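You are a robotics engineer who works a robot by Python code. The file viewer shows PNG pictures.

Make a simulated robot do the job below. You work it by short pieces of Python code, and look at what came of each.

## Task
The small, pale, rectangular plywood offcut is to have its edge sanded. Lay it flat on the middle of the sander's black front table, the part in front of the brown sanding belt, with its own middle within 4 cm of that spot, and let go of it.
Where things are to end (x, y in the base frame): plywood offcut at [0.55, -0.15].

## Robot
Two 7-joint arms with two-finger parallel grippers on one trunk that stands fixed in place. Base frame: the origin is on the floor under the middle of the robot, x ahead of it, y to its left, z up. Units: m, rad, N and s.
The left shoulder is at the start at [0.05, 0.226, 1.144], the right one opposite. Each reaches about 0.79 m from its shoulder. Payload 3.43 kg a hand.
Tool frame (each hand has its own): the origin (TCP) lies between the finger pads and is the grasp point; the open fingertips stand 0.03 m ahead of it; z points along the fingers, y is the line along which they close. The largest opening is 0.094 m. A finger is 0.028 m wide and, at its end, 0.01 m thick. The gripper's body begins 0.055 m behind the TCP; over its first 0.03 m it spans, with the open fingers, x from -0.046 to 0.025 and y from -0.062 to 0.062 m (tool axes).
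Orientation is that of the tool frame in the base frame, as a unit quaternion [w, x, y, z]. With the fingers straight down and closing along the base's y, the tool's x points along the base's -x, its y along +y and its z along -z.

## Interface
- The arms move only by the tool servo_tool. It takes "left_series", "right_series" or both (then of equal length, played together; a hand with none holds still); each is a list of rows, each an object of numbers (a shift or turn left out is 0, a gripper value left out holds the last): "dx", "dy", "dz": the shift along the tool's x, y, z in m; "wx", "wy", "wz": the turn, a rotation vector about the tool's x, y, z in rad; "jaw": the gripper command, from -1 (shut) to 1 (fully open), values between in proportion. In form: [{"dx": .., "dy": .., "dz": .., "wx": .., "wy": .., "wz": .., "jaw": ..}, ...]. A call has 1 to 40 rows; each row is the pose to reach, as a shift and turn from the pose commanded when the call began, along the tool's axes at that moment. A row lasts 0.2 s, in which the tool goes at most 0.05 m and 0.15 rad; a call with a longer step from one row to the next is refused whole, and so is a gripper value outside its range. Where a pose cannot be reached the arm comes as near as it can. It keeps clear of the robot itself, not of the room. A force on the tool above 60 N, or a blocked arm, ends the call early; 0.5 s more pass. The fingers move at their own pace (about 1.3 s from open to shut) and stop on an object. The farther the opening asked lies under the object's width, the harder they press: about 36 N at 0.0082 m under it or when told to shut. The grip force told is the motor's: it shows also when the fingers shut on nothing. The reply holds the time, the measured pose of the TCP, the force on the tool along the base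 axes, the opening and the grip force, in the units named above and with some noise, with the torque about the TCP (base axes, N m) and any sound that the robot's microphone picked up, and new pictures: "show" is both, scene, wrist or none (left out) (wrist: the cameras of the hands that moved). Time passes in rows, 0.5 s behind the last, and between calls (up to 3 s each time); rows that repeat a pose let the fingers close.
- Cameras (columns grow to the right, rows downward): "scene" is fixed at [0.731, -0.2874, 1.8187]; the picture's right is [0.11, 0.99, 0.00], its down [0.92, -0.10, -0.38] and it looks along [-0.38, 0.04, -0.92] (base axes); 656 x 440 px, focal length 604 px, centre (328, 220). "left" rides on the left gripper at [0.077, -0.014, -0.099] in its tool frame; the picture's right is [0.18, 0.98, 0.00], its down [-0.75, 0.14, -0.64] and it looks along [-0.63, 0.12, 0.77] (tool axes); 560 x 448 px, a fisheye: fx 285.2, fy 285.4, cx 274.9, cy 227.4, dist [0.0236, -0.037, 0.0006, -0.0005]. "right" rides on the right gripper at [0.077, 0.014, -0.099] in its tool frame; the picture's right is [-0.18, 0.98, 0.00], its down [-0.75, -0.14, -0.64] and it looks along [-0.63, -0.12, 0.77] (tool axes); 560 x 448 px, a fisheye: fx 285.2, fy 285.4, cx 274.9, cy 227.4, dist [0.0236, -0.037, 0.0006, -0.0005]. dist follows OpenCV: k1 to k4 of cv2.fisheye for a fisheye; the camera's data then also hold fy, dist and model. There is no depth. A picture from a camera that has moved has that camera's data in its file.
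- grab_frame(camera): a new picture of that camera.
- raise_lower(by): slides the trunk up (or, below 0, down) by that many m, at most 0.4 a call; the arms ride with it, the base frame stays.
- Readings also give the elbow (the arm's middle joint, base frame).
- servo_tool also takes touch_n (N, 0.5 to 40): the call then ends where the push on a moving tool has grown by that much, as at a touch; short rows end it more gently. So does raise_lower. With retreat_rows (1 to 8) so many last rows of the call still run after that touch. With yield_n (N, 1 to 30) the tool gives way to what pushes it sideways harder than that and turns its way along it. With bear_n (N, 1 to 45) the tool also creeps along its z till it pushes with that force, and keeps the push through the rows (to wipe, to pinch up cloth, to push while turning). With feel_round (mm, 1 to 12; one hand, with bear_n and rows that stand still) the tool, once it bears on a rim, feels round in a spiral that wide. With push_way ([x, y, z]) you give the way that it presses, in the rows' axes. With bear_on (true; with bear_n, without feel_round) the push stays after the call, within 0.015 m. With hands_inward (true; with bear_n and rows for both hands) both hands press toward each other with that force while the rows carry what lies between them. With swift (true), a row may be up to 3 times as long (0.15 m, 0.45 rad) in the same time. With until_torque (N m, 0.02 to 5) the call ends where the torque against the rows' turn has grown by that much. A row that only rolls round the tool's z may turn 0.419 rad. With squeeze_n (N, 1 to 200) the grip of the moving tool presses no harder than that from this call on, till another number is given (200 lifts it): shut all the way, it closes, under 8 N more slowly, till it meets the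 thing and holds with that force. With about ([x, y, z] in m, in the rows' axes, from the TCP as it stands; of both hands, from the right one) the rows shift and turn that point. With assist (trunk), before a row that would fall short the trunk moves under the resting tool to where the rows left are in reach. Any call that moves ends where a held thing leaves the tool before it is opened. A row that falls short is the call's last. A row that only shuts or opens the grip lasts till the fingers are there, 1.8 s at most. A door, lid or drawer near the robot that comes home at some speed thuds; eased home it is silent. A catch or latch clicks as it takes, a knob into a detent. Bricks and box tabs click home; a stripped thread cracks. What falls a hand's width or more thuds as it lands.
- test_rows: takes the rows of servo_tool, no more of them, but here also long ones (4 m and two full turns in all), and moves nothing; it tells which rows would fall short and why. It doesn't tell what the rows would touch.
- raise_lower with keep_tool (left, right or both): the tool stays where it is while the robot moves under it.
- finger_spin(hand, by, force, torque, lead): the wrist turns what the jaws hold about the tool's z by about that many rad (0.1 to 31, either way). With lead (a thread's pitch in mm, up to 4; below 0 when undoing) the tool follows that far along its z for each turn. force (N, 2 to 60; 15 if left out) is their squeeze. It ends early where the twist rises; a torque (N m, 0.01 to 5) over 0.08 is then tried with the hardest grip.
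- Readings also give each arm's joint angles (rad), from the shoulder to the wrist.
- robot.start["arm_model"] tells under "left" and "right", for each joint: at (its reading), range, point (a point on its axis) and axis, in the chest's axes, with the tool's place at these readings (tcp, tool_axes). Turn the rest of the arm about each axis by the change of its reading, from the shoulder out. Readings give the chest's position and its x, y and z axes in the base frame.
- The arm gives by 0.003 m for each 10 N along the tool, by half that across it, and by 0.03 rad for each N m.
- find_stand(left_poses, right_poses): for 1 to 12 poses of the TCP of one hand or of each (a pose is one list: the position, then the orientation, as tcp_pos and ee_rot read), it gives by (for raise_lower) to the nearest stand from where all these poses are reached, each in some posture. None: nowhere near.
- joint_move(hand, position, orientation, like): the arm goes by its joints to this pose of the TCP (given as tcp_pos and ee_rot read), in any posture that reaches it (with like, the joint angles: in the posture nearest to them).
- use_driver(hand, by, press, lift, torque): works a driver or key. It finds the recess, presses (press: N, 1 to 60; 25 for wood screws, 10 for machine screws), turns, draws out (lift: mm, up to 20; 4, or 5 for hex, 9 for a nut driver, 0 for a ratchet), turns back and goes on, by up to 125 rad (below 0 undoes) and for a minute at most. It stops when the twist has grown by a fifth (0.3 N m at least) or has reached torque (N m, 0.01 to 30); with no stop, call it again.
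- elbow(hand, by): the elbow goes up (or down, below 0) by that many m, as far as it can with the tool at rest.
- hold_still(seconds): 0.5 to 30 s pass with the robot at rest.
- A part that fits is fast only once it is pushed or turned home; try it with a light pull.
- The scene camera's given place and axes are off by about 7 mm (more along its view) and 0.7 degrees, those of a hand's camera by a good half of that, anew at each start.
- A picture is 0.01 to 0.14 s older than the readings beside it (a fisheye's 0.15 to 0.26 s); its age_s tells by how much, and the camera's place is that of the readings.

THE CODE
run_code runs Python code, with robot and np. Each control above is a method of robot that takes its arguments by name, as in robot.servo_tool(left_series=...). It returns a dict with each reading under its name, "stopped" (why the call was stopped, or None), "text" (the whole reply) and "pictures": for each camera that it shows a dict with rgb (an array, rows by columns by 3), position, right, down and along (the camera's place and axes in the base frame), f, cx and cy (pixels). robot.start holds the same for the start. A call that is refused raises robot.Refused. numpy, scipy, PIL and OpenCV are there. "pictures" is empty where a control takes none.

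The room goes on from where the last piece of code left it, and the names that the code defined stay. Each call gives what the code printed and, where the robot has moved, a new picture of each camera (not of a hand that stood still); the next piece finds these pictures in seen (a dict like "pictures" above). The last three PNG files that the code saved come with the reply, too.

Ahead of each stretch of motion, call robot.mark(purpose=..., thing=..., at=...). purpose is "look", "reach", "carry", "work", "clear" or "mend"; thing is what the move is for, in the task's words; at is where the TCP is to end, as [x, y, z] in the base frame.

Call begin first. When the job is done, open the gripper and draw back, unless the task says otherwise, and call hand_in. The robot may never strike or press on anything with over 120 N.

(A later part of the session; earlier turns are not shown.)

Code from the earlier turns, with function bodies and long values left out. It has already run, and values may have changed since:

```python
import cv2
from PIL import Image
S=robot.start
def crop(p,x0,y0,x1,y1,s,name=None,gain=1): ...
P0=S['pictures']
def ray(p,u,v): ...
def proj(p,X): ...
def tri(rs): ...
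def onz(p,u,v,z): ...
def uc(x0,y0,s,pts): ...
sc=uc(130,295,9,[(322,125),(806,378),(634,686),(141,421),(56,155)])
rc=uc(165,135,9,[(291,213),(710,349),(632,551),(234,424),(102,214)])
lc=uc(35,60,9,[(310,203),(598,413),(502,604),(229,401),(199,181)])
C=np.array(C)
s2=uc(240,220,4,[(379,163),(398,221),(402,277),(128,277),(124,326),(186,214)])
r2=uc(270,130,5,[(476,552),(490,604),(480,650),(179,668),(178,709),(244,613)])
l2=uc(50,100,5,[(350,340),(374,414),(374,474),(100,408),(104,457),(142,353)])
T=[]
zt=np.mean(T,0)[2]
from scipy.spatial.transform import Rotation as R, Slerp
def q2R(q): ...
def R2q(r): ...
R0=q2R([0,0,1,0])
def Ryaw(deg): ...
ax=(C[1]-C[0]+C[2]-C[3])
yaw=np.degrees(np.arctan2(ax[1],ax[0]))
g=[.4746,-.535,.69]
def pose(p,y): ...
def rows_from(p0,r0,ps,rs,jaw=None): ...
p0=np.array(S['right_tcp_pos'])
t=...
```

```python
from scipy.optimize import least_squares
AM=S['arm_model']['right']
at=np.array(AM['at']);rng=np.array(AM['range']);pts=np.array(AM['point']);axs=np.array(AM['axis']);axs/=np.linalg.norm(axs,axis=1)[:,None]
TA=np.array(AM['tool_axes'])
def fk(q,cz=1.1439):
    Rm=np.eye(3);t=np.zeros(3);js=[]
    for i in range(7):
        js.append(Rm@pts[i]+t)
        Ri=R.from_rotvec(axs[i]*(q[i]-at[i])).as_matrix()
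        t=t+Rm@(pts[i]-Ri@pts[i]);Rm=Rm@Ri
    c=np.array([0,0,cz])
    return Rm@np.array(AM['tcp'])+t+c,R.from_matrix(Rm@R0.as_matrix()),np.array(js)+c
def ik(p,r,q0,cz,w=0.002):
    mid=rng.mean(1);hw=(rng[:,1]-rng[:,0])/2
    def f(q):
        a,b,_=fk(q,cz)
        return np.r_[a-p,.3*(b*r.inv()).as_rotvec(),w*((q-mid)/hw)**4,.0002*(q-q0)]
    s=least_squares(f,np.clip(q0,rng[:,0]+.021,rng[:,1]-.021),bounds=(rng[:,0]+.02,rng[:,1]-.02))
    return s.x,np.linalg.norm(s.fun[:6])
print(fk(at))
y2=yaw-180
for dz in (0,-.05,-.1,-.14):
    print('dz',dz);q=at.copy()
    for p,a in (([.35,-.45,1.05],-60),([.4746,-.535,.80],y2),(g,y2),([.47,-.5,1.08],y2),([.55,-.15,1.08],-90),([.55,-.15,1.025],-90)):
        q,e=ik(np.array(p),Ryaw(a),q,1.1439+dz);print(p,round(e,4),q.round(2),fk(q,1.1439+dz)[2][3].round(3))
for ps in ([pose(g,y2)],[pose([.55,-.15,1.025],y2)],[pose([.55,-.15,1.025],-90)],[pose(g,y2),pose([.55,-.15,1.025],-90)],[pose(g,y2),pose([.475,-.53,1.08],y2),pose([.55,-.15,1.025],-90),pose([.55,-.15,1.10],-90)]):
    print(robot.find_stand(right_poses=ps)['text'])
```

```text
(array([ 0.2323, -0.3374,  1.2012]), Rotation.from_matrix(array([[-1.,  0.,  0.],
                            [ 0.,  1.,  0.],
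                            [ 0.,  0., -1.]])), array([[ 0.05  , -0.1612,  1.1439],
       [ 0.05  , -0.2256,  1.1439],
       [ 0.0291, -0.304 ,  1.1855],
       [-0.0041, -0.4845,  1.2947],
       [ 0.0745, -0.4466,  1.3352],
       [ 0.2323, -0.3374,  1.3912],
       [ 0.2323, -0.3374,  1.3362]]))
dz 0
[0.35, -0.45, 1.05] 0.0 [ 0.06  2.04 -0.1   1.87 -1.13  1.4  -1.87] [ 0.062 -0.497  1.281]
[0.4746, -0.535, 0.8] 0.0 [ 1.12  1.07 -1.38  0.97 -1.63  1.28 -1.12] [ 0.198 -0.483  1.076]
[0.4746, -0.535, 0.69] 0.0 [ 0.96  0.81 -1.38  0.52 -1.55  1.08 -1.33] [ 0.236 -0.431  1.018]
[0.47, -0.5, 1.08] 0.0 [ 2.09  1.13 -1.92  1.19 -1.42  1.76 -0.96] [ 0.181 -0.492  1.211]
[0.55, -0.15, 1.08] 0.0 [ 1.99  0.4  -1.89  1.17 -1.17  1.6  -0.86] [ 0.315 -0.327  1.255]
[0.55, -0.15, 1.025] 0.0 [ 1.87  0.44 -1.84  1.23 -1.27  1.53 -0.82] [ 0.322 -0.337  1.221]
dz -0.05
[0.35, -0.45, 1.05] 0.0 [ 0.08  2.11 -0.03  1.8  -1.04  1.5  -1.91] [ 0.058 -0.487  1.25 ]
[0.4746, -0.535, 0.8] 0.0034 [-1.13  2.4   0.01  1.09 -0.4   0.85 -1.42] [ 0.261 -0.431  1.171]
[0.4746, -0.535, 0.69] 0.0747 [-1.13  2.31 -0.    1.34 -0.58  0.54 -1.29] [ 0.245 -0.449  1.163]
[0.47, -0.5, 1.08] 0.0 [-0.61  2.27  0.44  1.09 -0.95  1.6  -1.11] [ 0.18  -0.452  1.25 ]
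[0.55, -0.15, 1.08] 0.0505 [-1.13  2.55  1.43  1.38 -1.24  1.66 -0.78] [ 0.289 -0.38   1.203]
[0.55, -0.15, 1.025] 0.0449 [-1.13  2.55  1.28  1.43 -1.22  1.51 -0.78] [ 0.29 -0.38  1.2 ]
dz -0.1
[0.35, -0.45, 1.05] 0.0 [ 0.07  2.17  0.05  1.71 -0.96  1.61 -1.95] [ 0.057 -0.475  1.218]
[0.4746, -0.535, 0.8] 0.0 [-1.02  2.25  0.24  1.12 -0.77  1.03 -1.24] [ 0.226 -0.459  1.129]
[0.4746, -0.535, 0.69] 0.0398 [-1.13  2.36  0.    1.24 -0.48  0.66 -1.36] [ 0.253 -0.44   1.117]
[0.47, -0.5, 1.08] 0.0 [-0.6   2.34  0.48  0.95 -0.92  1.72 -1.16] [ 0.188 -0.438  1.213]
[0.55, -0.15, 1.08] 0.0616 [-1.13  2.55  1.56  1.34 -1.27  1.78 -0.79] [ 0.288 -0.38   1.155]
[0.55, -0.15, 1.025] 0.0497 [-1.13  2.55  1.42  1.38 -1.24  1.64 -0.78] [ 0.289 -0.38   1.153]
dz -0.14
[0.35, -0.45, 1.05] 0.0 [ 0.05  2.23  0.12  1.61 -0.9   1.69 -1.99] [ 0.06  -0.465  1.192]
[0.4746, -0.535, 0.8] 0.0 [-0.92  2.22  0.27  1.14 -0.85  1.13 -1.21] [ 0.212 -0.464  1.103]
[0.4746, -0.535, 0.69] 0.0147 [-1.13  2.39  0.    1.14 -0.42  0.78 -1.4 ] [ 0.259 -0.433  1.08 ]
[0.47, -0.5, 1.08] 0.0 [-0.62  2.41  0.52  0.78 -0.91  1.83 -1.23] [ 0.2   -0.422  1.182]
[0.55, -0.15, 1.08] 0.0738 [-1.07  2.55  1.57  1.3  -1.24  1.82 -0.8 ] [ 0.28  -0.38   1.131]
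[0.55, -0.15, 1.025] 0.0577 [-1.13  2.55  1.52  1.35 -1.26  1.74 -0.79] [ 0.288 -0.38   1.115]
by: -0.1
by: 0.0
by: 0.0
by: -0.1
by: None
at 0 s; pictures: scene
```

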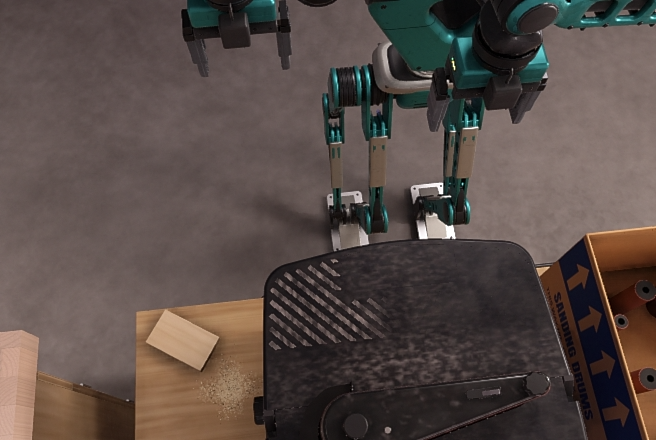

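```python
def tr(W,dz=0,p0=p0,r0=R0):
    t=robot.test_rows(right_series=rows_from(p0,r0,[np.array(w[0])-[0,0,dz] for w in W],[Ryaw(w[1]) for w in W]))
    print(t['text'])
W=[([.33,-.45,1.08],-60),([.46,-.535,.88],y2),([.4746,-.535,.80],y2),(g,y2),([.4746,-.535,.80],y2),([.47,-.52,1.06],y2),([.50,-.35,1.08],-105),([.55,-.15,1.07],-90),([.55,-.15,1.025],-90),([.55,-.15,1.10],-90)]
for dz in (0,-.04,-.07,-.1,-.13):
    print(dz);tr(W,dz)
```

```text
0
right hand would fall short: row 3, 4, 5, 8, 9, 10 (row 3: joint 1 at its end (1 is at the shoulder); short by 0.041 m and 0.0 rad; another posture of the arm reaches the last pose; with assist the robot looks for a place from which the rows are in reach)
-0.04
right hand would fall short: row 3, 4, 5, 8, 9, 10 (row 3: joint 1 at its end (1 is at the shoulder); short by 0.008 m and 0.0 rad; another posture of the arm reaches the last pose; with assist the robot looks for a place from which the rows are in reach)
-0.07
right hand would fall short: row 4, 5, 8, 9, 10 (row 4: joint 1 at its end (1 is at the shoulder); short by 0.09 m and 0.0 rad; another posture of the arm reaches the last pose; with assist the robot looks for a place from which the rows are in reach)
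-0.1
right hand would fall short: row 4, 5, 8, 9, 10 (row 4: joint 1 at its end (1 is at the shoulder); short by 0.058 m and 0.0 rad; another posture of the arm reaches the last pose; with assist the robot looks for a place from which the rows are in reach)
-0.13
right hand would fall short: row 4, 8, 9, 10 (row 4: joint 1 at its end (1 is at the shoulder); short by 0.029 m and 0.0 rad; another posture of the arm reaches the last pose; with assist the robot looks for a place from which the rows are in reach)
at 0 s; pictures: scene
```

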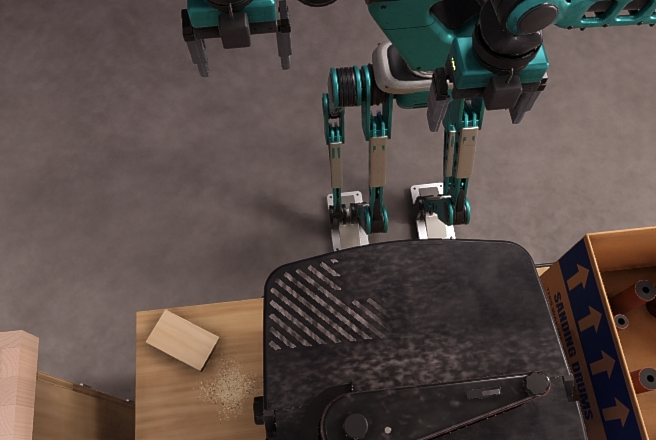

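```python
boxes={'sander':([.43,-.385,.65],[.9,.06,.995]),'belt':([.64,-.30,.99],[.8,-.01,1.16]),'nb':([.47,-2,0],[1.2,-.71,.92]),'bench':([.39,-.635,0],[1,.6,.657]),'lefthand':([.24,-.125,1.16],[.39,.01,1.45])}
def bd(P,b): 
    return np.linalg.norm(np.maximum(0,np.maximum(np.array(b[0])-P,P-np.array(b[1]))),axis=1)
hp=np.array([[x,y,z] for x in(-.014,.014) for y in(-.06,.06) for z in(.03,-.02)]+[[x,y,z] for x in(-.046,.025) for y in(-.065,.065) for z in(-.055,-.09,-.13)]+[[.1,y,z] for y in(-.01,.04) for z in(-.08,-.13)])
def clear(q,cz=1.1439):
    p,r,js=fk(q,cz);H=p+r.apply(hp)
    L=np.vstack([np.linspace(js[1],js[3],8),np.linspace(js[3],js[5],8),np.linspace(js[5],js[6],3)])
    return {k:round(float(min(bd(H,b).min(),bd(L,b).min()-.05)),3) for k,b in boxes.items()}
for tgt in ([.45,-.535,.86],[.42,-.535,.90]):
    q1,e=ik(np.array(tgt),Ryaw(y2),np.array([1.0,1.1,-1.3,1.1,-1.6,1.3,-1.1]),1.1439);print(tgt,q1,e)
    for s in np.linspace(0,1,11):
        q=at+(q1-at)*s;p,r,js=fk(q);print(round(s,1),p.round(3),r.apply([0,0,1]).round(2),js[3].round(2),clear(q))
```

```text
[0.45, -0.535, 0.86] [ 1.2824  1.2391 -1.4887  1.211  -1.5914  1.3593 -1.0318] 2.3748478140263433e-06
0.0 [ 0.232 -0.337  1.201] [ 0.  0. -1.] [-0.   -0.48  1.29] {'sander': 0.255, 'belt': 0.374, 'nb': 0.459, 'bench': 0.534, 'lefthand': 0.147}
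0.1 [ 0.261 -0.369  1.19 ] [ 0.06  0.12 -0.99] [-0.   -0.5   1.27] {'sander': 0.222, 'belt': 0.336, 'nb': 0.423, 'bench': 0.513, 'lefthand': 0.166}
0.2 [ 0.289 -0.402  1.171] [ 0.12  0.21 -0.97] [ 0.   -0.51  1.24] {'sander': 0.187, 'belt': 0.308, 'nb': 0.384, 'bench': 0.484, 'lefthand': 0.166}
0.3 [ 0.315 -0.432  1.142] [ 0.15  0.27 -0.95] [ 0.01 -0.52  1.21] {'sander': 0.147, 'belt': 0.285, 'nb': 0.345, 'bench': 0.449, 'lefthand': 0.166}
0.4 [ 0.341 -0.459  1.105] [ 0.17  0.3  -0.94] [ 0.03 -0.53  1.19] {'sander': 0.112, 'belt': 0.271, 'nb': 0.309, 'bench': 0.408, 'lefthand': 0.166}
0.5 [ 0.365 -0.479  1.062] [ 0.18  0.31 -0.93] [ 0.05 -0.53  1.17] {'sander': 0.082, 'belt': 0.26, 'nb': 0.276, 'bench': 0.365, 'lefthand': 0.166}
0.6 [ 0.387 -0.494  1.016] [ 0.16  0.3  -0.94] [ 0.07 -0.53  1.15] {'sander': 0.084, 'belt': 0.255, 'nb': 0.217, 'bench': 0.321, 'lefthand': 0.166}
0.7 [ 0.406 -0.505  0.97 ] [ 0.13  0.27 -0.95] [ 0.09 -0.53  1.13] {'sander': 0.096, 'belt': 0.238, 'nb': 0.169, 'bench': 0.277, 'lefthand': 0.166}
0.8 [ 0.422 -0.513  0.926] [ 0.09  0.21 -0.97] [ 0.11 -0.52  1.12] {'sander': 0.058, 'belt': 0.217, 'nb': 0.134, 'bench': 0.237, 'lefthand': 0.166}
0.9 [ 0.436 -0.522  0.889] [ 0.04  0.12 -0.99] [ 0.14 -0.52  1.12] {'sander': 0.053, 'belt': 0.205, 'nb': 0.113, 'bench': 0.199, 'lefthand': 0.166}
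1.0 [ 0.45  -0.535  0.86 ] [ 0.  0. -1.] [ 0.16 -0.51  1.11] {'sander': 0.06, 'belt': 0.2, 'nb': 0.101, 'bench': 0.173, 'lefthand': 0.166}
[0.42, -0.535, 0.9] [ 1.3505  1.371  -1.4785  1.3872 -1.5913  1.4412 -0.9866] 3.621357868023171e-06
0.0 [ 0.232 -0.337  1.201] [ 0.  0. -1.] [-0.   -0.48  1.29] {'sander': 0.255, 'belt': 0.374, 'nb': 0.459, 'bench': 0.534, 'lefthand': 0.147}
0.1 [ 0.256 -0.368  1.19 ] [ 0.06  0.09 -0.99] [-0.   -0.5   1.27] {'sander': 0.224, 'belt': 0.34, 'nb': 0.426, 'bench': 0.516, 'lefthand': 0.166}
0.2 [ 0.279 -0.399  1.172] [ 0.1   0.16 -0.98] [-0.   -0.51  1.25] {'sander': 0.192, 'belt': 0.315, 'nb': 0.392, 'bench': 0.491, 'lefthand': 0.166}
0.3 [ 0.301 -0.428  1.147] [ 0.13  0.21 -0.97] [ 0.   -0.52  1.22] {'sander': 0.156, 'belt': 0.298, 'nb': 0.358, 'bench': 0.46, 'lefthand': 0.166}
0.4 [ 0.322 -0.453  1.115] [ 0.15  0.25 -0.96] [ 0.02 -0.52  1.2 ] {'sander': 0.123, 'belt': 0.286, 'nb': 0.327, 'bench': 0.426, 'lefthand': 0.166}
0.5 [ 0.342 -0.474  1.079] [ 0.15  0.26 -0.95] [ 0.03 -0.53  1.18] {'sander': 0.093, 'belt': 0.278, 'nb': 0.292, 'bench': 0.388, 'lefthand': 0.166}
0.6 [ 0.361 -0.49   1.04 ] [ 0.14  0.25 -0.96] [ 0.05 -0.53  1.16] {'sander': 0.084, 'belt': 0.272, 'nb': 0.244, 'bench': 0.35, 'lefthand': 0.166}
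0.7 [ 0.378 -0.502  1.   ] [ 0.12  0.22 -0.97] [ 0.06 -0.53  1.15] {'sander': 0.103, 'belt': 0.257, 'nb': 0.197, 'bench': 0.313, 'lefthand': 0.166}
0.8 [ 0.394 -0.512  0.962] [ 0.08  0.17 -0.98] [ 0.08 -0.53  1.14] {'sander': 0.082, 'belt': 0.236, 'nb': 0.158, 'bench': 0.275, 'lefthand': 0.166}
0.9 [ 0.408 -0.523  0.928] [ 0.04  0.1  -0.99] [ 0.11 -0.52  1.13] {'sander': 0.056, 'belt': 0.222, 'nb': 0.13, 'bench': 0.239, 'lefthand': 0.166}
1.0 [ 0.42  -0.535  0.9  ] [ 0.  0. -1.] [ 0.13 -0.52  1.13] {'sander': 0.06, 'belt': 0.217, 'nb': 0.109, 'bench': 0.213, 'lefthand': 0.166}
at 0 s; pictures: none, as the robot has not moved
```

```python
robot.mark(purpose='reach',thing='plywood offcut',at=[.4746,-.535,.69])
r=robot.joint_move(hand='right',position=[.42,-.535,.90],orientation=R2q(Ryaw(y2)),like=[float(a) for a in q1])
print(r['text'])
```

```text
clock: 3.3
left_tcp_pos: [0.3416, -0.0562, 1.1947]
left_ee_rot: [0.0, 0.0, 1.0, 0.0]
left_contact_force: [-0.7, -0.1, 0.7]
left_ft_torque: [-0.03, -0.02, 0.0]
left_width: 0.0941
left_finger_force: 0.1
left_joint angles: [2.192, 0.075, -1.489, 1.463, -0.958, 1.744, -1.672]
left_elbow: [0.2962, 0.2271, 1.3236]
right_tcp_pos: [0.4193, -0.5347, 0.8991]
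right_ee_rot: [0.001, 0.877, 0.48, -0.001]
right_contact_force: [0.1, -0.2, 0.6]
right_ft_torque: [0.01, -0.01, -0.01]
right_width: 0.0943
right_finger_force: 0.0
right_joint angles: [1.251, 1.367, -1.358, 1.388, -1.618, 1.463, -0.986]
right_elbow: [0.1266, -0.5199, 1.1221]
trunk travel left (down, up): [-0.171, 0.095]
chest position: [-0.001, -0.0001, 1.1441]
chest axes: [[1.0, 0.0, 0.0001], [0.0, 1.0, 0.0], [-0.0001, 0.0, 1.0]]
at 3 s; pictures: scene, right
```

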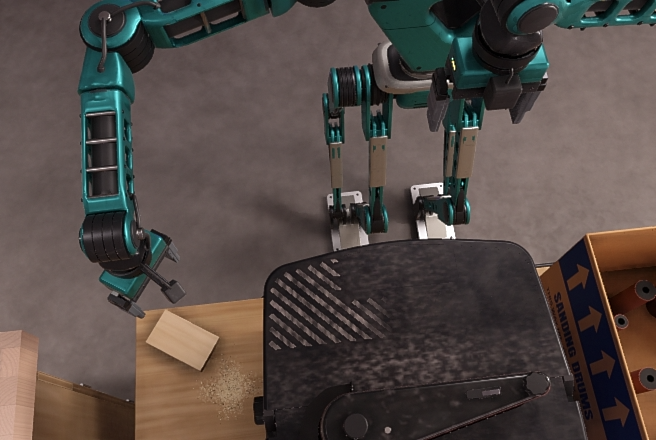

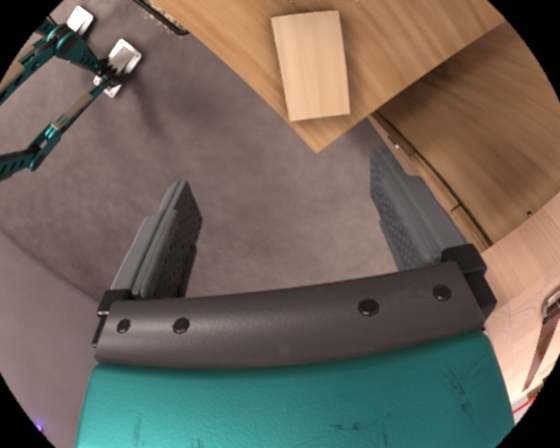

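```python
P1=dict(seen);r1=r
print({a:b for a,b in P1['right'].items() if a!='rgb'})
print([proj(P1['right'],c) for c in C])
crop(P1['right'],250,0,380,165,6,'a.png')
pc=np.array([.42,-.535,.90]);rcmd=Ryaw(y2)
for dz in (0,-.03,-.06,-.1):
    print(dz);tr(W[2:],dz,pc,rcmd)
```

```text
{'position': array([ 0.4756, -0.476 ,  0.9988]), 'right': array([ 0.7295, -0.6839,  0.0015]), 'down': array([-0.5235, -0.5571,  0.6446]), 'along': array([-0.44  , -0.4711, -0.7645]), 'f': 285.2, 'cx': 274.9, 'cy': 227.4, 'fy': 285.4, 'dist': array([ 0.0236, -0.037 ,  0.0006, -0.0005]), 'model': 'fisheye', 'age_s': 0.193}
[array([288.0539, 120.4322]), array([268.3692,  18.6831]), array([335.4973,  10.6623]), array([347.5555, 112.425 ]), array([316.1406, 151.3653])]
0
every row is in reach
-0.03
every row is in reach
-0.06
every row is in reach
-0.1
every row is in reach
at 3 s; pictures: scene, a.png
```

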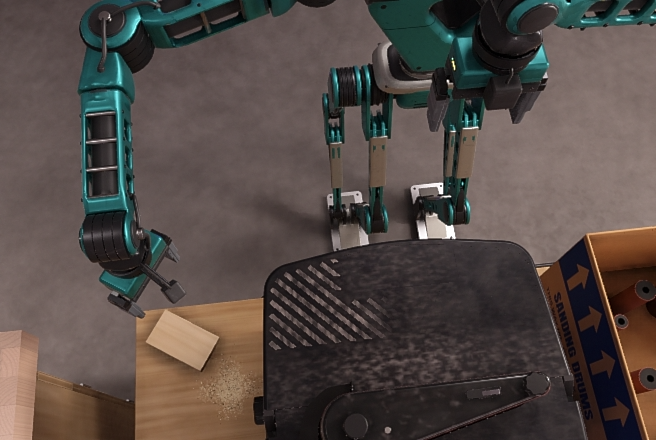

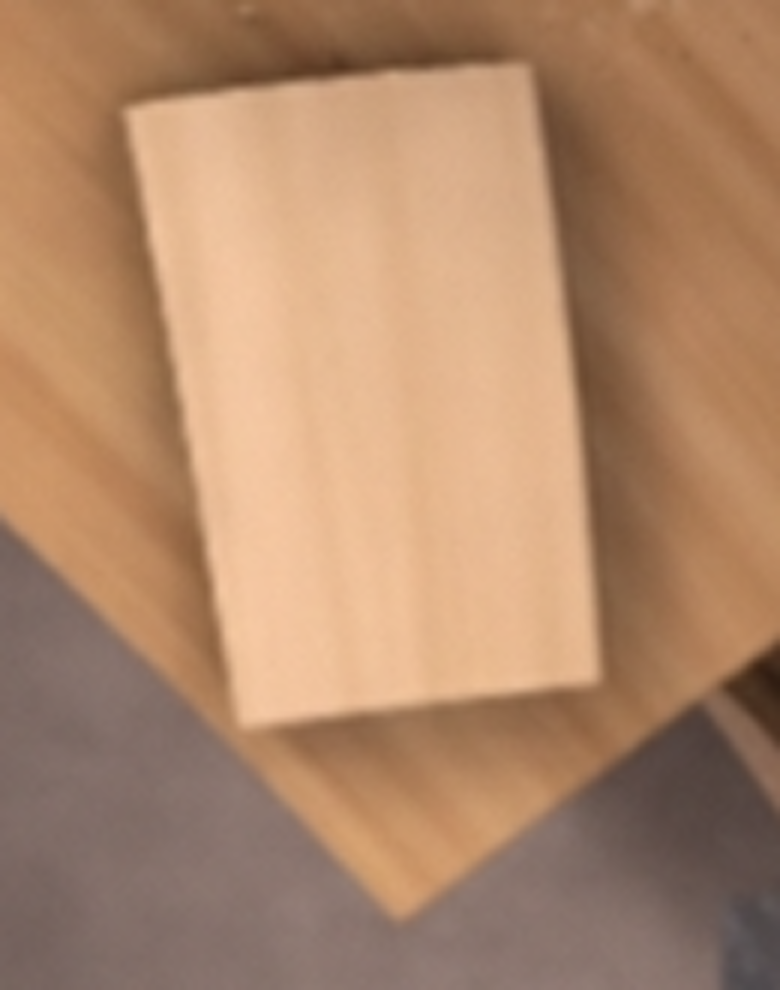

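```python
rc1=uc(250,0,6,[(240,727),(124,106),(532,63),(603,682),(400,924)])
C1=[]
for a,b,c,d in zip(sc,rc,lc,rc1):
    rs=[ray(P0['scene'],*a),ray(P0['right'],*b),ray(P0['left'],*c),ray(P1['right'],*d)]
    X,e=tri(rs+[rs[3]]*3);C1.append(X);print(X,e[:4],tri([rs[1],rs[3]]))
C1=np.array(C1)
for z in (.67,.675,.68):
    Q=np.array([onz(P1['right'],*d,z) for d in rc1[:4]]);a=Q[1]-Q[0]+Q[2]-Q[3]
    print(z,Q.mean(0),np.array([np.linalg.norm(Q[i]-Q[(i+1)%4]) for i in range(4)]),np.degrees(np.arctan2(a[1],a[0])))
```

```text
[ 0.4126 -0.5685  0.6728] [0.0014, 0.0054, 0.0058, 0.0006] (array([ 0.4147, -0.5655,  0.6813]), [0.001, 0.001])
[ 0.4791 -0.465   0.674 ] [0.0033, 0.0046, 0.0068, 0.0009] (array([ 0.4806, -0.4639,  0.6793]), [0.0013, 0.0013])
[ 0.539  -0.5042  0.6753] [0.0018, 0.0052, 0.0081, 0.0011] (array([ 0.5394, -0.5023,  0.6826]), [0.0017, 0.0017])
[ 0.4731 -0.6075  0.6738] [0.0015, 0.0054, 0.007, 0.0011] (array([ 0.4738, -0.6033,  0.6839]), [0.001, 0.001])
[ 0.4059 -0.6305  0.6559] [0.0016, 0.0061, 0.0066, 0.0012] (array([ 0.4078, -0.6253,  0.6676]), [0.001, 0.001])
0.67 [ 0.4768 -0.5374  0.67  ] [0.125  0.0731 0.125  0.0734] 57.214558509549654
0.675 [ 0.4768 -0.5365  0.675 ] [0.1231 0.072  0.1231 0.0723] 57.21455850954965
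0.68 [ 0.4768 -0.5355  0.68  ] [0.1212 0.0709 0.1212 0.0712] 57.21455850954968
at 3 s; pictures: none, as the robot has not moved
```

```python
from scipy.special import comb
def bez(Pts,s):
    Pts=np.array(Pts,float);n=len(Pts)-1
    return np.array([sum(comb(n,k)*t**k*(1-t)**(n-k)*Pts[k] for k in range(n+1)) for t in s])
def ease(n):
    t=np.arange(1,n+1)/n;return t*t*(3-2*t)
def short(r):
    print({k:r[k] for k in r if k.startswith('right') or k in('stopped','clock','chest position')});print([l for l in r['text'].split('\n') if not l.startswith(('left','right','chest','trunk','clock'))])
tg=np.array([.476,-.5355,.745])
ps=bez([pc,[.476,-.5355,.84],tg],ease(8))
r=robot.servo_tool(right_series=rows_from(pc,rcmd,ps,[rcmd]*8,1));short(r);pc=tg
```

```text
{'stopped': None, 'clock': 5.3, 'right_tcp_pos': [0.4735, -0.5363, 0.7448], 'right_ee_rot': [0.001, 0.877, 0.48, 0.0], 'right_contact_force': [0.1, -0.2, 0.1], 'right_ft_torque': [-0.02, 0.01, -0.02], 'right_width': 0.0943, 'right_finger_force': 0.1, 'right_joint angles': [1.059, 0.972, -1.459, 0.801, -1.557, 1.148, -1.194], 'right_elbow': [0.2135, -0.4652, 1.0528], "right joints allow a turn about the tool's z of": [4.189, -1.745], 'chest position': [-0.0008, 0.0005, 1.1451]}
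[]
at 5 s; pictures: scene, right
```

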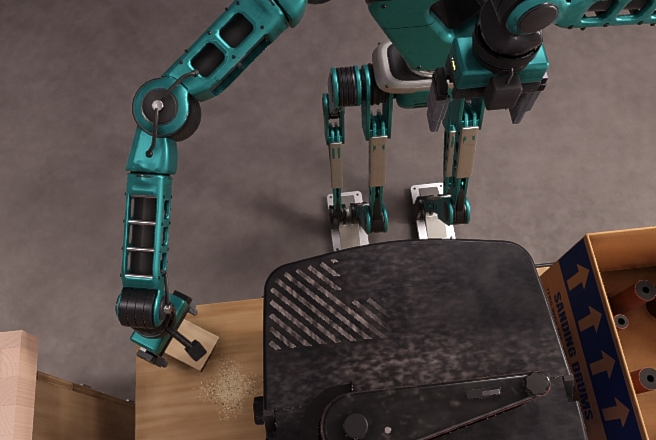

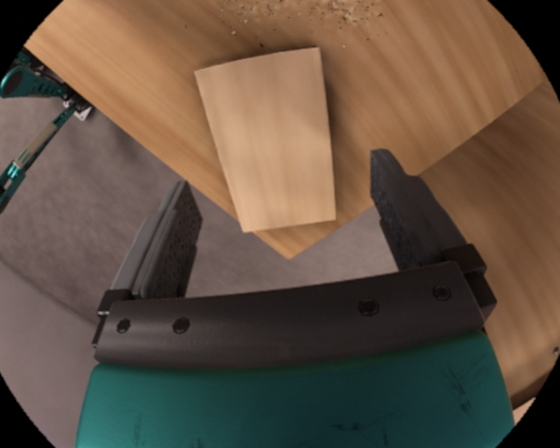

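```python
P2=dict(seen)
print({a:b for a,b in P2['right'].items() if a!='rgb'})
crop(P2['right'],180,30,360,275,4,'a.png')
```

```text
{'position': array([ 0.5292, -0.4788,  0.8455]), 'right': array([ 0.7307, -0.6828, -0.0015]), 'down': array([-0.5218, -0.5598,  0.6437]), 'along': array([-0.4403, -0.4695, -0.7652]), 'f': 285.2, 'cx': 274.9, 'cy': 227.4, 'fy': 285.4, 'dist': array([ 0.0236, -0.037 ,  0.0006, -0.0005]), 'model': 'fisheye', 'age_s': 0.191}
at 5 s; pictures: a.png
```

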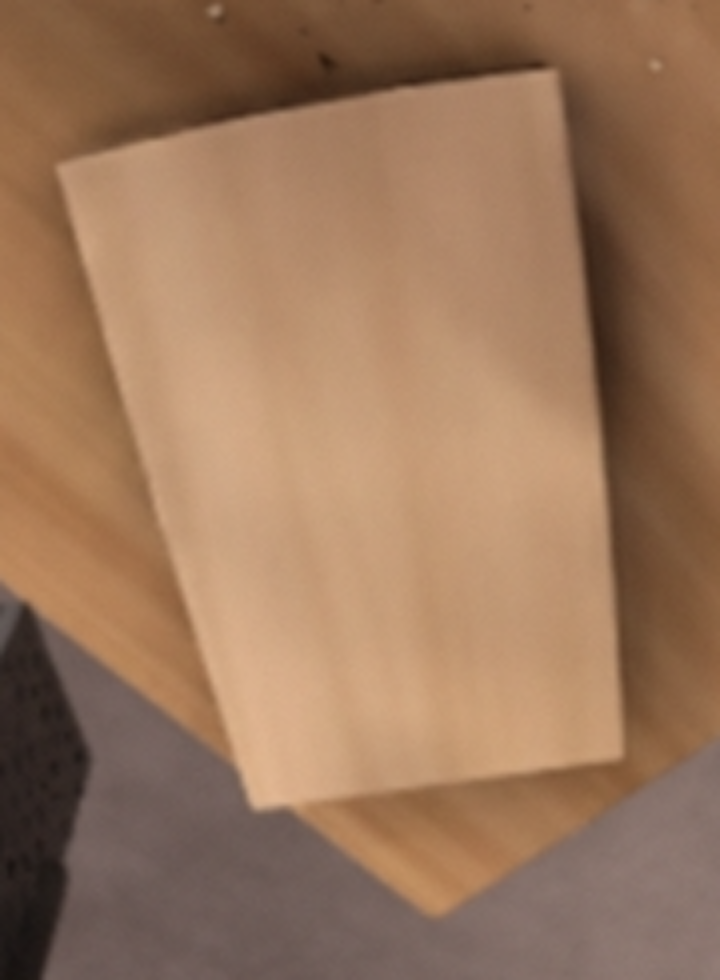

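```python
rc2=uc(180,30,4,[(254,811),(56,164),(558,68),(625,758),(437,920)])
for b,d,e in zip(rc,rc1,rc2):
    rs=[ray(P0['right'],*b),ray(P1['right'],*d),ray(P2['right'],*e)]
    print(tri(rs),tri(rs[1:]))
# bundle fit with mount errors
def adj(p,e):
    M=np.array([p['right'],p['down'],p['along']]).T
    M2=M@R.from_rotvec(e[3:]).as_matrix()
    o=dict(p);o['position']=p['position']+M@e[:3];o['right'],o['down'],o['along']=M2.T
    return o
def model(x):
    cx,cy,z,a,L,Wd=x[:6];u=np.array([np.cos(a),np.sin(a),0]);v=np.array([np.sin(a),-np.cos(a),0]);c=np.array([cx,cy,z])
    K=[c-u*L/2-v*Wd/2,c+u*L/2-v*Wd/2,c+u*L/2+v*Wd/2,c-u*L/2+v*Wd/2,x[6:9]]
    TT=[np.r_[x[10+2*i:12+2*i],x[9]] for i in range(6)]
    return K,TT,x[22:28],x[28:34],x[34:40]
def res(x):
    K,TT,es,er,el=model(x);o=[]
    for p,e,uv,X in ((P0['scene'],es,sc+s2,K+TT),(P0['right'],er,rc+r2,K+TT),(P0['left'],el,lc+l2,K+TT),(P1['right'],er,rc1,K),(P2['right'],er,rc2,K)):
        pp=adj(p,e)
        for a,b in zip(uv,X): o+=list((proj(pp,b)-a)/.4)
    o+=list(es[:3]/.005)+list(es[3:]/.008)+list(er[:3]/.0025)+list(er[3:]/.005)+list(el[:3]/.0025)+list(el[3:]/.005)
    return np.array(o)
x0=np.r_[.476,-.536,.678,1.,.12,.07,C1[4],.992,np.array(T)[:,:2].ravel(),np.zeros(18)]
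s=least_squares(res,x0);sd=np.sqrt(np.diag(np.linalg.inv(s.jac.T@s.jac)))
print(s.x[:10],sd[:10],s.cost,len(s.fun));print(s.x[22:].reshape(3,6));BA=s.x
```

```text
(array([ 0.4145, -0.5654,  0.6823]), [0.0013, 0.0008, 0.0005]) (array([ 0.4147, -0.5659,  0.6829]), [0.0002, 0.0002])
(array([ 0.4801, -0.4638,  0.6805]), [0.0015, 0.0013, 0.0004]) (array([ 0.4801, -0.4646,  0.6818]), [0.0006, 0.0006])
(array([ 0.5393, -0.5023,  0.6827]), [0.0018, 0.0017, 0.0001]) (array([ 0.54  , -0.504 ,  0.6747]), [0.0005, 0.0005])
(array([ 0.474 , -0.6035,  0.6832]), [0.0009, 0.0012, 0.0002]) (array([ 0.4734, -0.6055,  0.6806]), [0.0004, 0.0004])
(array([ 0.4082, -0.6261,  0.6657]), [0.0011, 0.0013, 0.0005]) (array([ 0.4066, -0.6288,  0.6623]), [0.0, 0.0])
[ 0.4746 -0.5335  0.6799  0.9988  0.1204  0.0704  0.406  -0.6264  0.6615
  0.9934] [0.0006 0.0008 0.0021 0.0033 0.0005 0.0003 0.0007 0.0009 0.0021 0.002 ] 15.31790542805687 104
[[ 0.0044 -0.0035 -0.0046 -0.0013  0.0005  0.0032]
 [-0.0021  0.0005  0.0033  0.0065  0.0004 -0.0024]
 [-0.0005  0.0019  0.0005 -0.0035 -0.0018 -0.0059]]
at 5 s; pictures: none, as the robot has not moved
```

```python
tg=np.array([.4765,-.5335,.6955])
robot.mark(purpose='reach',thing='plywood offcut',at=[float(a) for a in tg])
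ps=list(bez([pc,(pc+tg)/2,tg],ease(5)))+[tg,tg]
r=robot.servo_tool(right_series=rows_from(pc,rcmd,ps,[rcmd]*7,[1]*6+[-1]));short(r);pc=tg;rg=r
```

```text
{'stopped': 'stopped in row 7 (right hand): the force on the tool passed its limit at 117 N (the readings are from after the stop); the commanded pose is now the measured one', 'clock': 8.2, 'right_tcp_pos': [0.4841, -0.5379, 0.7115], 'right_ee_rot': [0.022, 0.876, 0.482, 0.013], 'right_contact_force': [-1.1, 0.8, 6.1], 'right_mean force': [1.24, -0.47, 30.13], 'right_ft_torque': [-0.08, -0.02, 0.02], 'right_width': 0.0385, 'right_finger_force': 0.4, 'right_joint angles': [1.004, 0.878, -1.447, 0.648, -1.545, 1.047, -1.26], 'right_elbow': [0.2299, -0.449, 1.0358], "right joints allow a turn about the tool's z of": [4.189, -1.745], 'chest position': [-0.0004, 0.0013, 1.1461]}
['stops so far: 1, the hardest at 117 N', 'stopped in row 7 (right hand): the force on the tool passed its limit at 117 N (the readings are from after the stop); the commanded pose is now the measured one']
at 8 s; hardest force stop 117 N; pictures: scene, right
```

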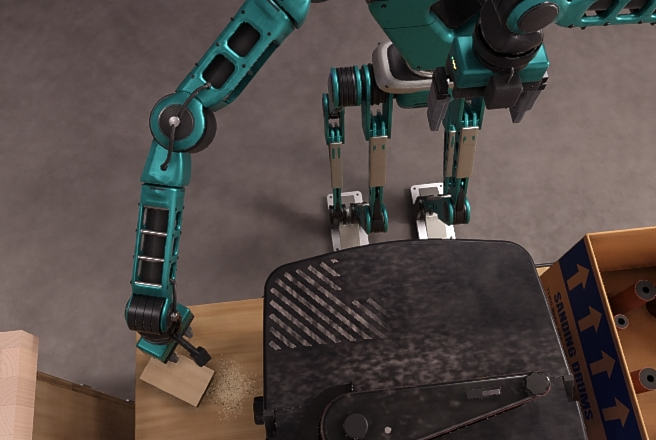

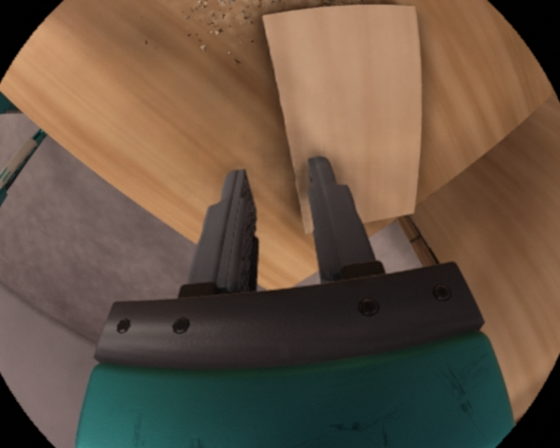

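```python
P3=dict(seen)
print(rg['text'])
print({a:b for a,b in P3['right'].items() if a!='rgb'})
er=BA[28:34];es=BA[22:28]
def overlay(p,tp,tq,w,name,extra=None,s=2.5):
    pp=adj(p,er);im=crop(p,0,0,560,448,s).copy();rr=q2R(tq)
    def U(X): return tuple(int(round(a)) for a in (proj(pp,X)+.5)*s-.5)
    for sg in(-1,1):
        for z,col in((.03,(255,0,0)),(0,(0,255,0))):
            K=[np.array(tp)+rr.apply([x,sg*y,z]) for x,y in((-.014,w/2),(.014,w/2),(.014,w/2+.01),(-.014,w/2+.01))]
            for i in range(4): cv2.line(im,U(K[i]),U(K[(i+1)%4]),col,1)
    if extra is not None:
        for i in range(4):
            L=np.linspace(extra[i],extra[(i+1)%4],12)
            for a,b in zip(L,L[1:]): cv2.line(im,U(a),U(b),(0,0,255),1)
    Image.fromarray(im).save(name)
K=np.array(model(BA)[0][:4])
overlay(P2['right'],[0.4735,-0.5363,0.7448],[0.001,0.877,0.48,0.0],.0943,'a.png',K-np.array([.0005,.002,-.0495]))
overlay(P3['right'],rg['right_tcp_pos'],rg['right_ee_rot'],.0385,'b.png',K)
crop(P3['scene'],100,270,280,440,6,'c.png')
```

```text
clock: 8.2
left_tcp_pos: [0.3404, -0.0562, 1.1945]
left_ee_rot: [0.0, 0.0, 1.0, -0.001]
left_contact_force: [0.4, -0.3, -1.0]
left_mean force: [-0.03, -0.12, 0.04]
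left_ft_torque: [-0.04, 0.01, -0.01]
left_width: 0.0941
left_finger_force: 0.0
left_joint angles: [2.192, 0.075, -1.489, 1.464, -0.96, 1.742, -1.67]
left_elbow: [0.2971, 0.2283, 1.3241]
right_tcp_pos: [0.4841, -0.5379, 0.7115]
right_ee_rot: [0.022, 0.876, 0.482, 0.013]
right_contact_force: [-1.1, 0.8, 6.1]
right_mean force: [1.24, -0.47, 30.13]
right_ft_torque: [-0.08, -0.02, 0.02]
right_width: 0.0385
right_finger_force: 0.4
right_joint angles: [1.004, 0.878, -1.447, 0.648, -1.545, 1.047, -1.26]
right_elbow: [0.2299, -0.449, 1.0358]
right joints allow a turn about the tool's z of: [4.189, -1.745]
trunk travel left (down, up): [-0.173, 0.093]
chest position: [-0.0004, 0.0013, 1.1461]
chest axes: [[1.0, 0.0, 0.0007], [0.0, 1.0, -0.0005], [-0.0007, 0.0005, 1.0]]
stops so far: 1, the hardest at 117 N
stopped in row 7 (right hand): the force on the tool passed its limit at 117 N (the readings are from after the stop); the commanded pose is now the measured one
{'position': array([ 0.5322, -0.4774,  0.8123]), 'right': array([ 0.7304, -0.6813,  0.0487]), 'down': array([-0.5502, -0.5446,  0.633 ]), 'along': array([-0.4047, -0.4891, -0.7726]), 'f': 285.2, 'cx': 274.9, 'cy': 227.4, 'fy': 285.4, 'dist': array([ 0.0236, -0.037 ,  0.0006, -0.0005]), 'model': 'fisheye', 'age_s': 0.194}
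at 8 s; pictures: a.png, b.png, c.png
```

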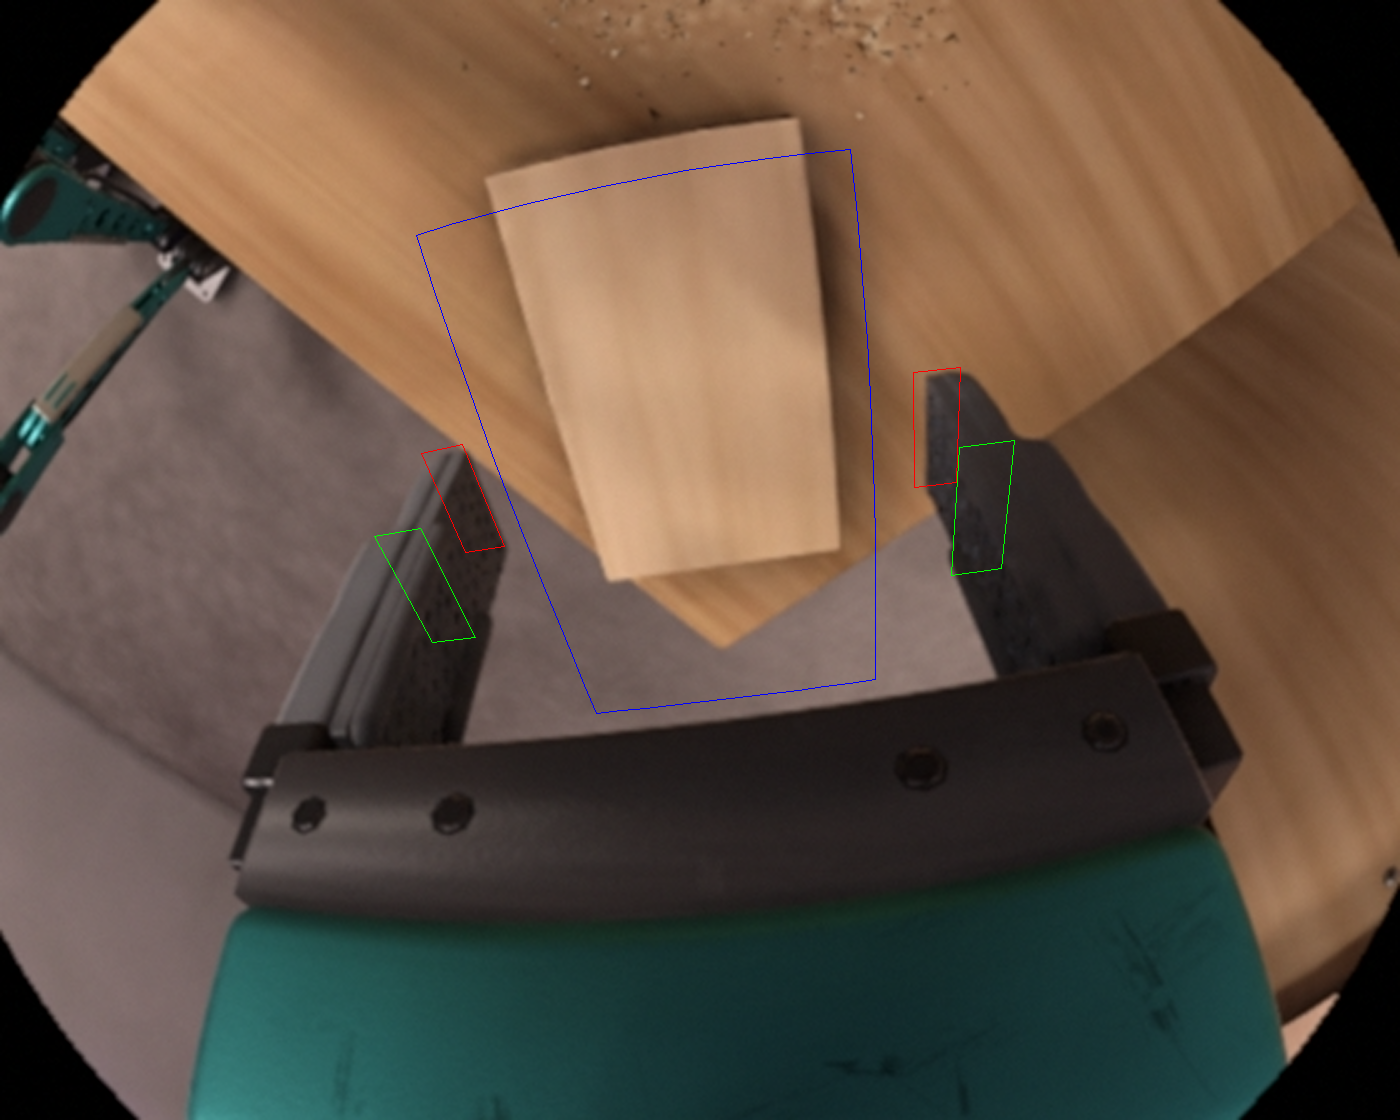

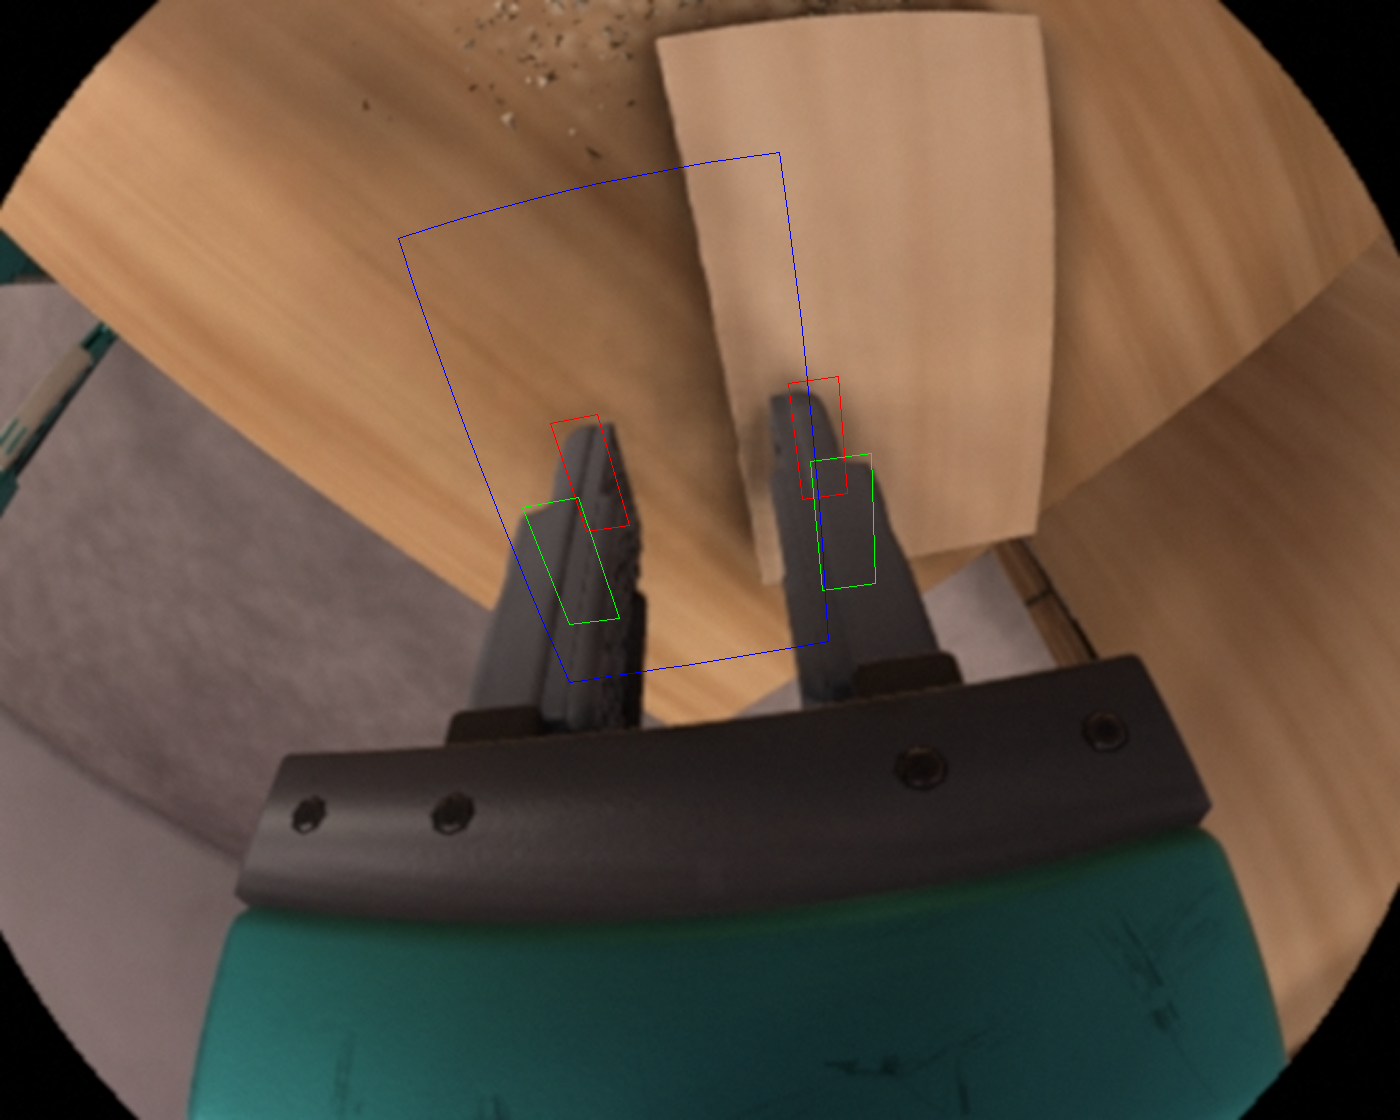

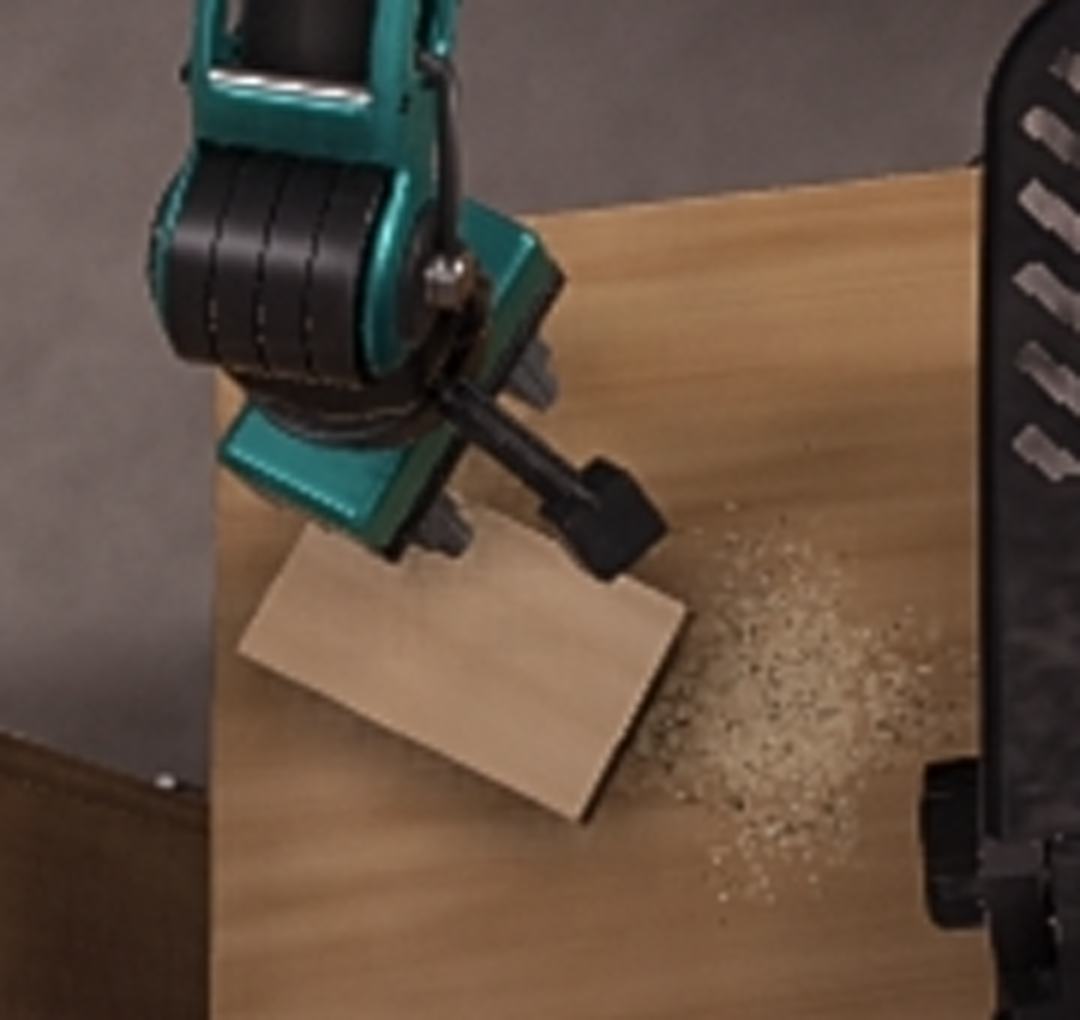

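```python
f=robot.grab_frame(camera='right');print(f['text']);P3b=f['pictures']['right']
print({a:b for a,b in P3b.items() if a!='rgb'})
sc3=uc(100,270,6,[(688,609),(579,822),(235,650)])
Q=np.array([onz(adj(P3['scene'],es),*d,.680) for d in sc3]);print(Q,(Q[0]+Q[2])/2,np.degrees(np.arctan2(*(Q[1]-Q[2])[1::-1])))
rc3=uc(0,0,2.5,[(764,585),(656,39),(1039,16),(1036,533)])
Q=np.array([onz(adj(P3['right'],er),*d,.680) for d in rc3]);a=Q[1]-Q[0]+Q[2]-Q[3]
print(Q,Q.mean(0),np.array([np.linalg.norm(Q[i]-Q[(i+1)%4]) for i in range(4)]),np.degrees(np.arctan2(a[1],a[0])))
g2=np.r_[Q.mean(0)[:2],.698];y3=np.degrees(np.arctan2(a[1],a[0]))-180
print(robot.find_stand(right_poses=[pose(g2,y3)])['text'])
qn=np.array(rg['right_joint angles'])
for dz in(0,-.05,-.1,-.13,-.16):
    q,e=ik(g2,Ryaw(y3),qn,1.1439+dz);print(dz,q,e,clear(q,1.1439+dz))
crop(P3b,0,0,560,448,2.5,'a.png')
```

```text
taken
{'position': array([ 0.5322, -0.4774,  0.8123]), 'right': array([ 0.7304, -0.6813,  0.0487]), 'down': array([-0.5502, -0.5446,  0.633 ]), 'along': array([-0.4047, -0.4891, -0.7726]), 'f': 285.2, 'cx': 274.9, 'cy': 227.4, 'fy': 285.4, 'dist': array([ 0.0236, -0.037 ,  0.0006, -0.0005]), 'model': 'fisheye', 'age_s': 0.194}
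[[ 0.5407 -0.4753  0.68  ]
 [ 0.6004 -0.5105  0.68  ]
 [ 0.5378 -0.6145  0.68  ]] [ 0.5392 -0.5449  0.68  ] 58.93612534653851
[[ 0.4717 -0.5757  0.68  ]
 [ 0.5352 -0.4725  0.68  ]
 [ 0.5953 -0.5096  0.68  ]
 [ 0.5319 -0.6126  0.68  ]] [ 0.5335 -0.5426  0.68  ] [0.1212 0.0706 0.1209 0.0706] 58.38240646805227
by: None
0 [ 1.0623  0.589  -1.3788  0.1358 -1.5275  1.0963 -1.5219] 0.028775490666124275 {'sander': 0.026, 'belt': 0.222, 'nb': 0.108, 'bench': 0.018, 'lefthand': 0.147}
-0.05 [ 1.1472  0.6083 -1.3396  0.1382 -1.6012  1.2059 -1.524 ] 0.012570465122336274 {'sander': 0.025, 'belt': 0.225, 'nb': 0.1, 'bench': 0.013, 'lefthand': 0.162}
-0.1 [ 1.2418  0.6695 -1.4435  0.2291 -1.5512  1.3023 -1.4786] 0.0003260072836617158 {'sander': 0.034, 'belt': 0.229, 'nb': 0.094, 'bench': 0.011, 'lefthand': 0.187}
-0.13 [ 1.2981  0.7856 -1.5022  0.449  -1.5411  1.3433 -1.3657] 2.0403290631942538e-05 {'sander': 0.052, 'belt': 0.231, 'nb': 0.094, 'bench': 0.011, 'lefthand': 0.206}
-0.16 [ 1.3668  0.8428 -1.546   0.5522 -1.533   1.3884 -1.3149] 7.449144312295992e-06 {'sander': 0.061, 'belt': 0.231, 'nb': 0.094, 'bench': 0.011, 'lefthand': 0.225}
at 8 s; pictures: scene, a.png
```

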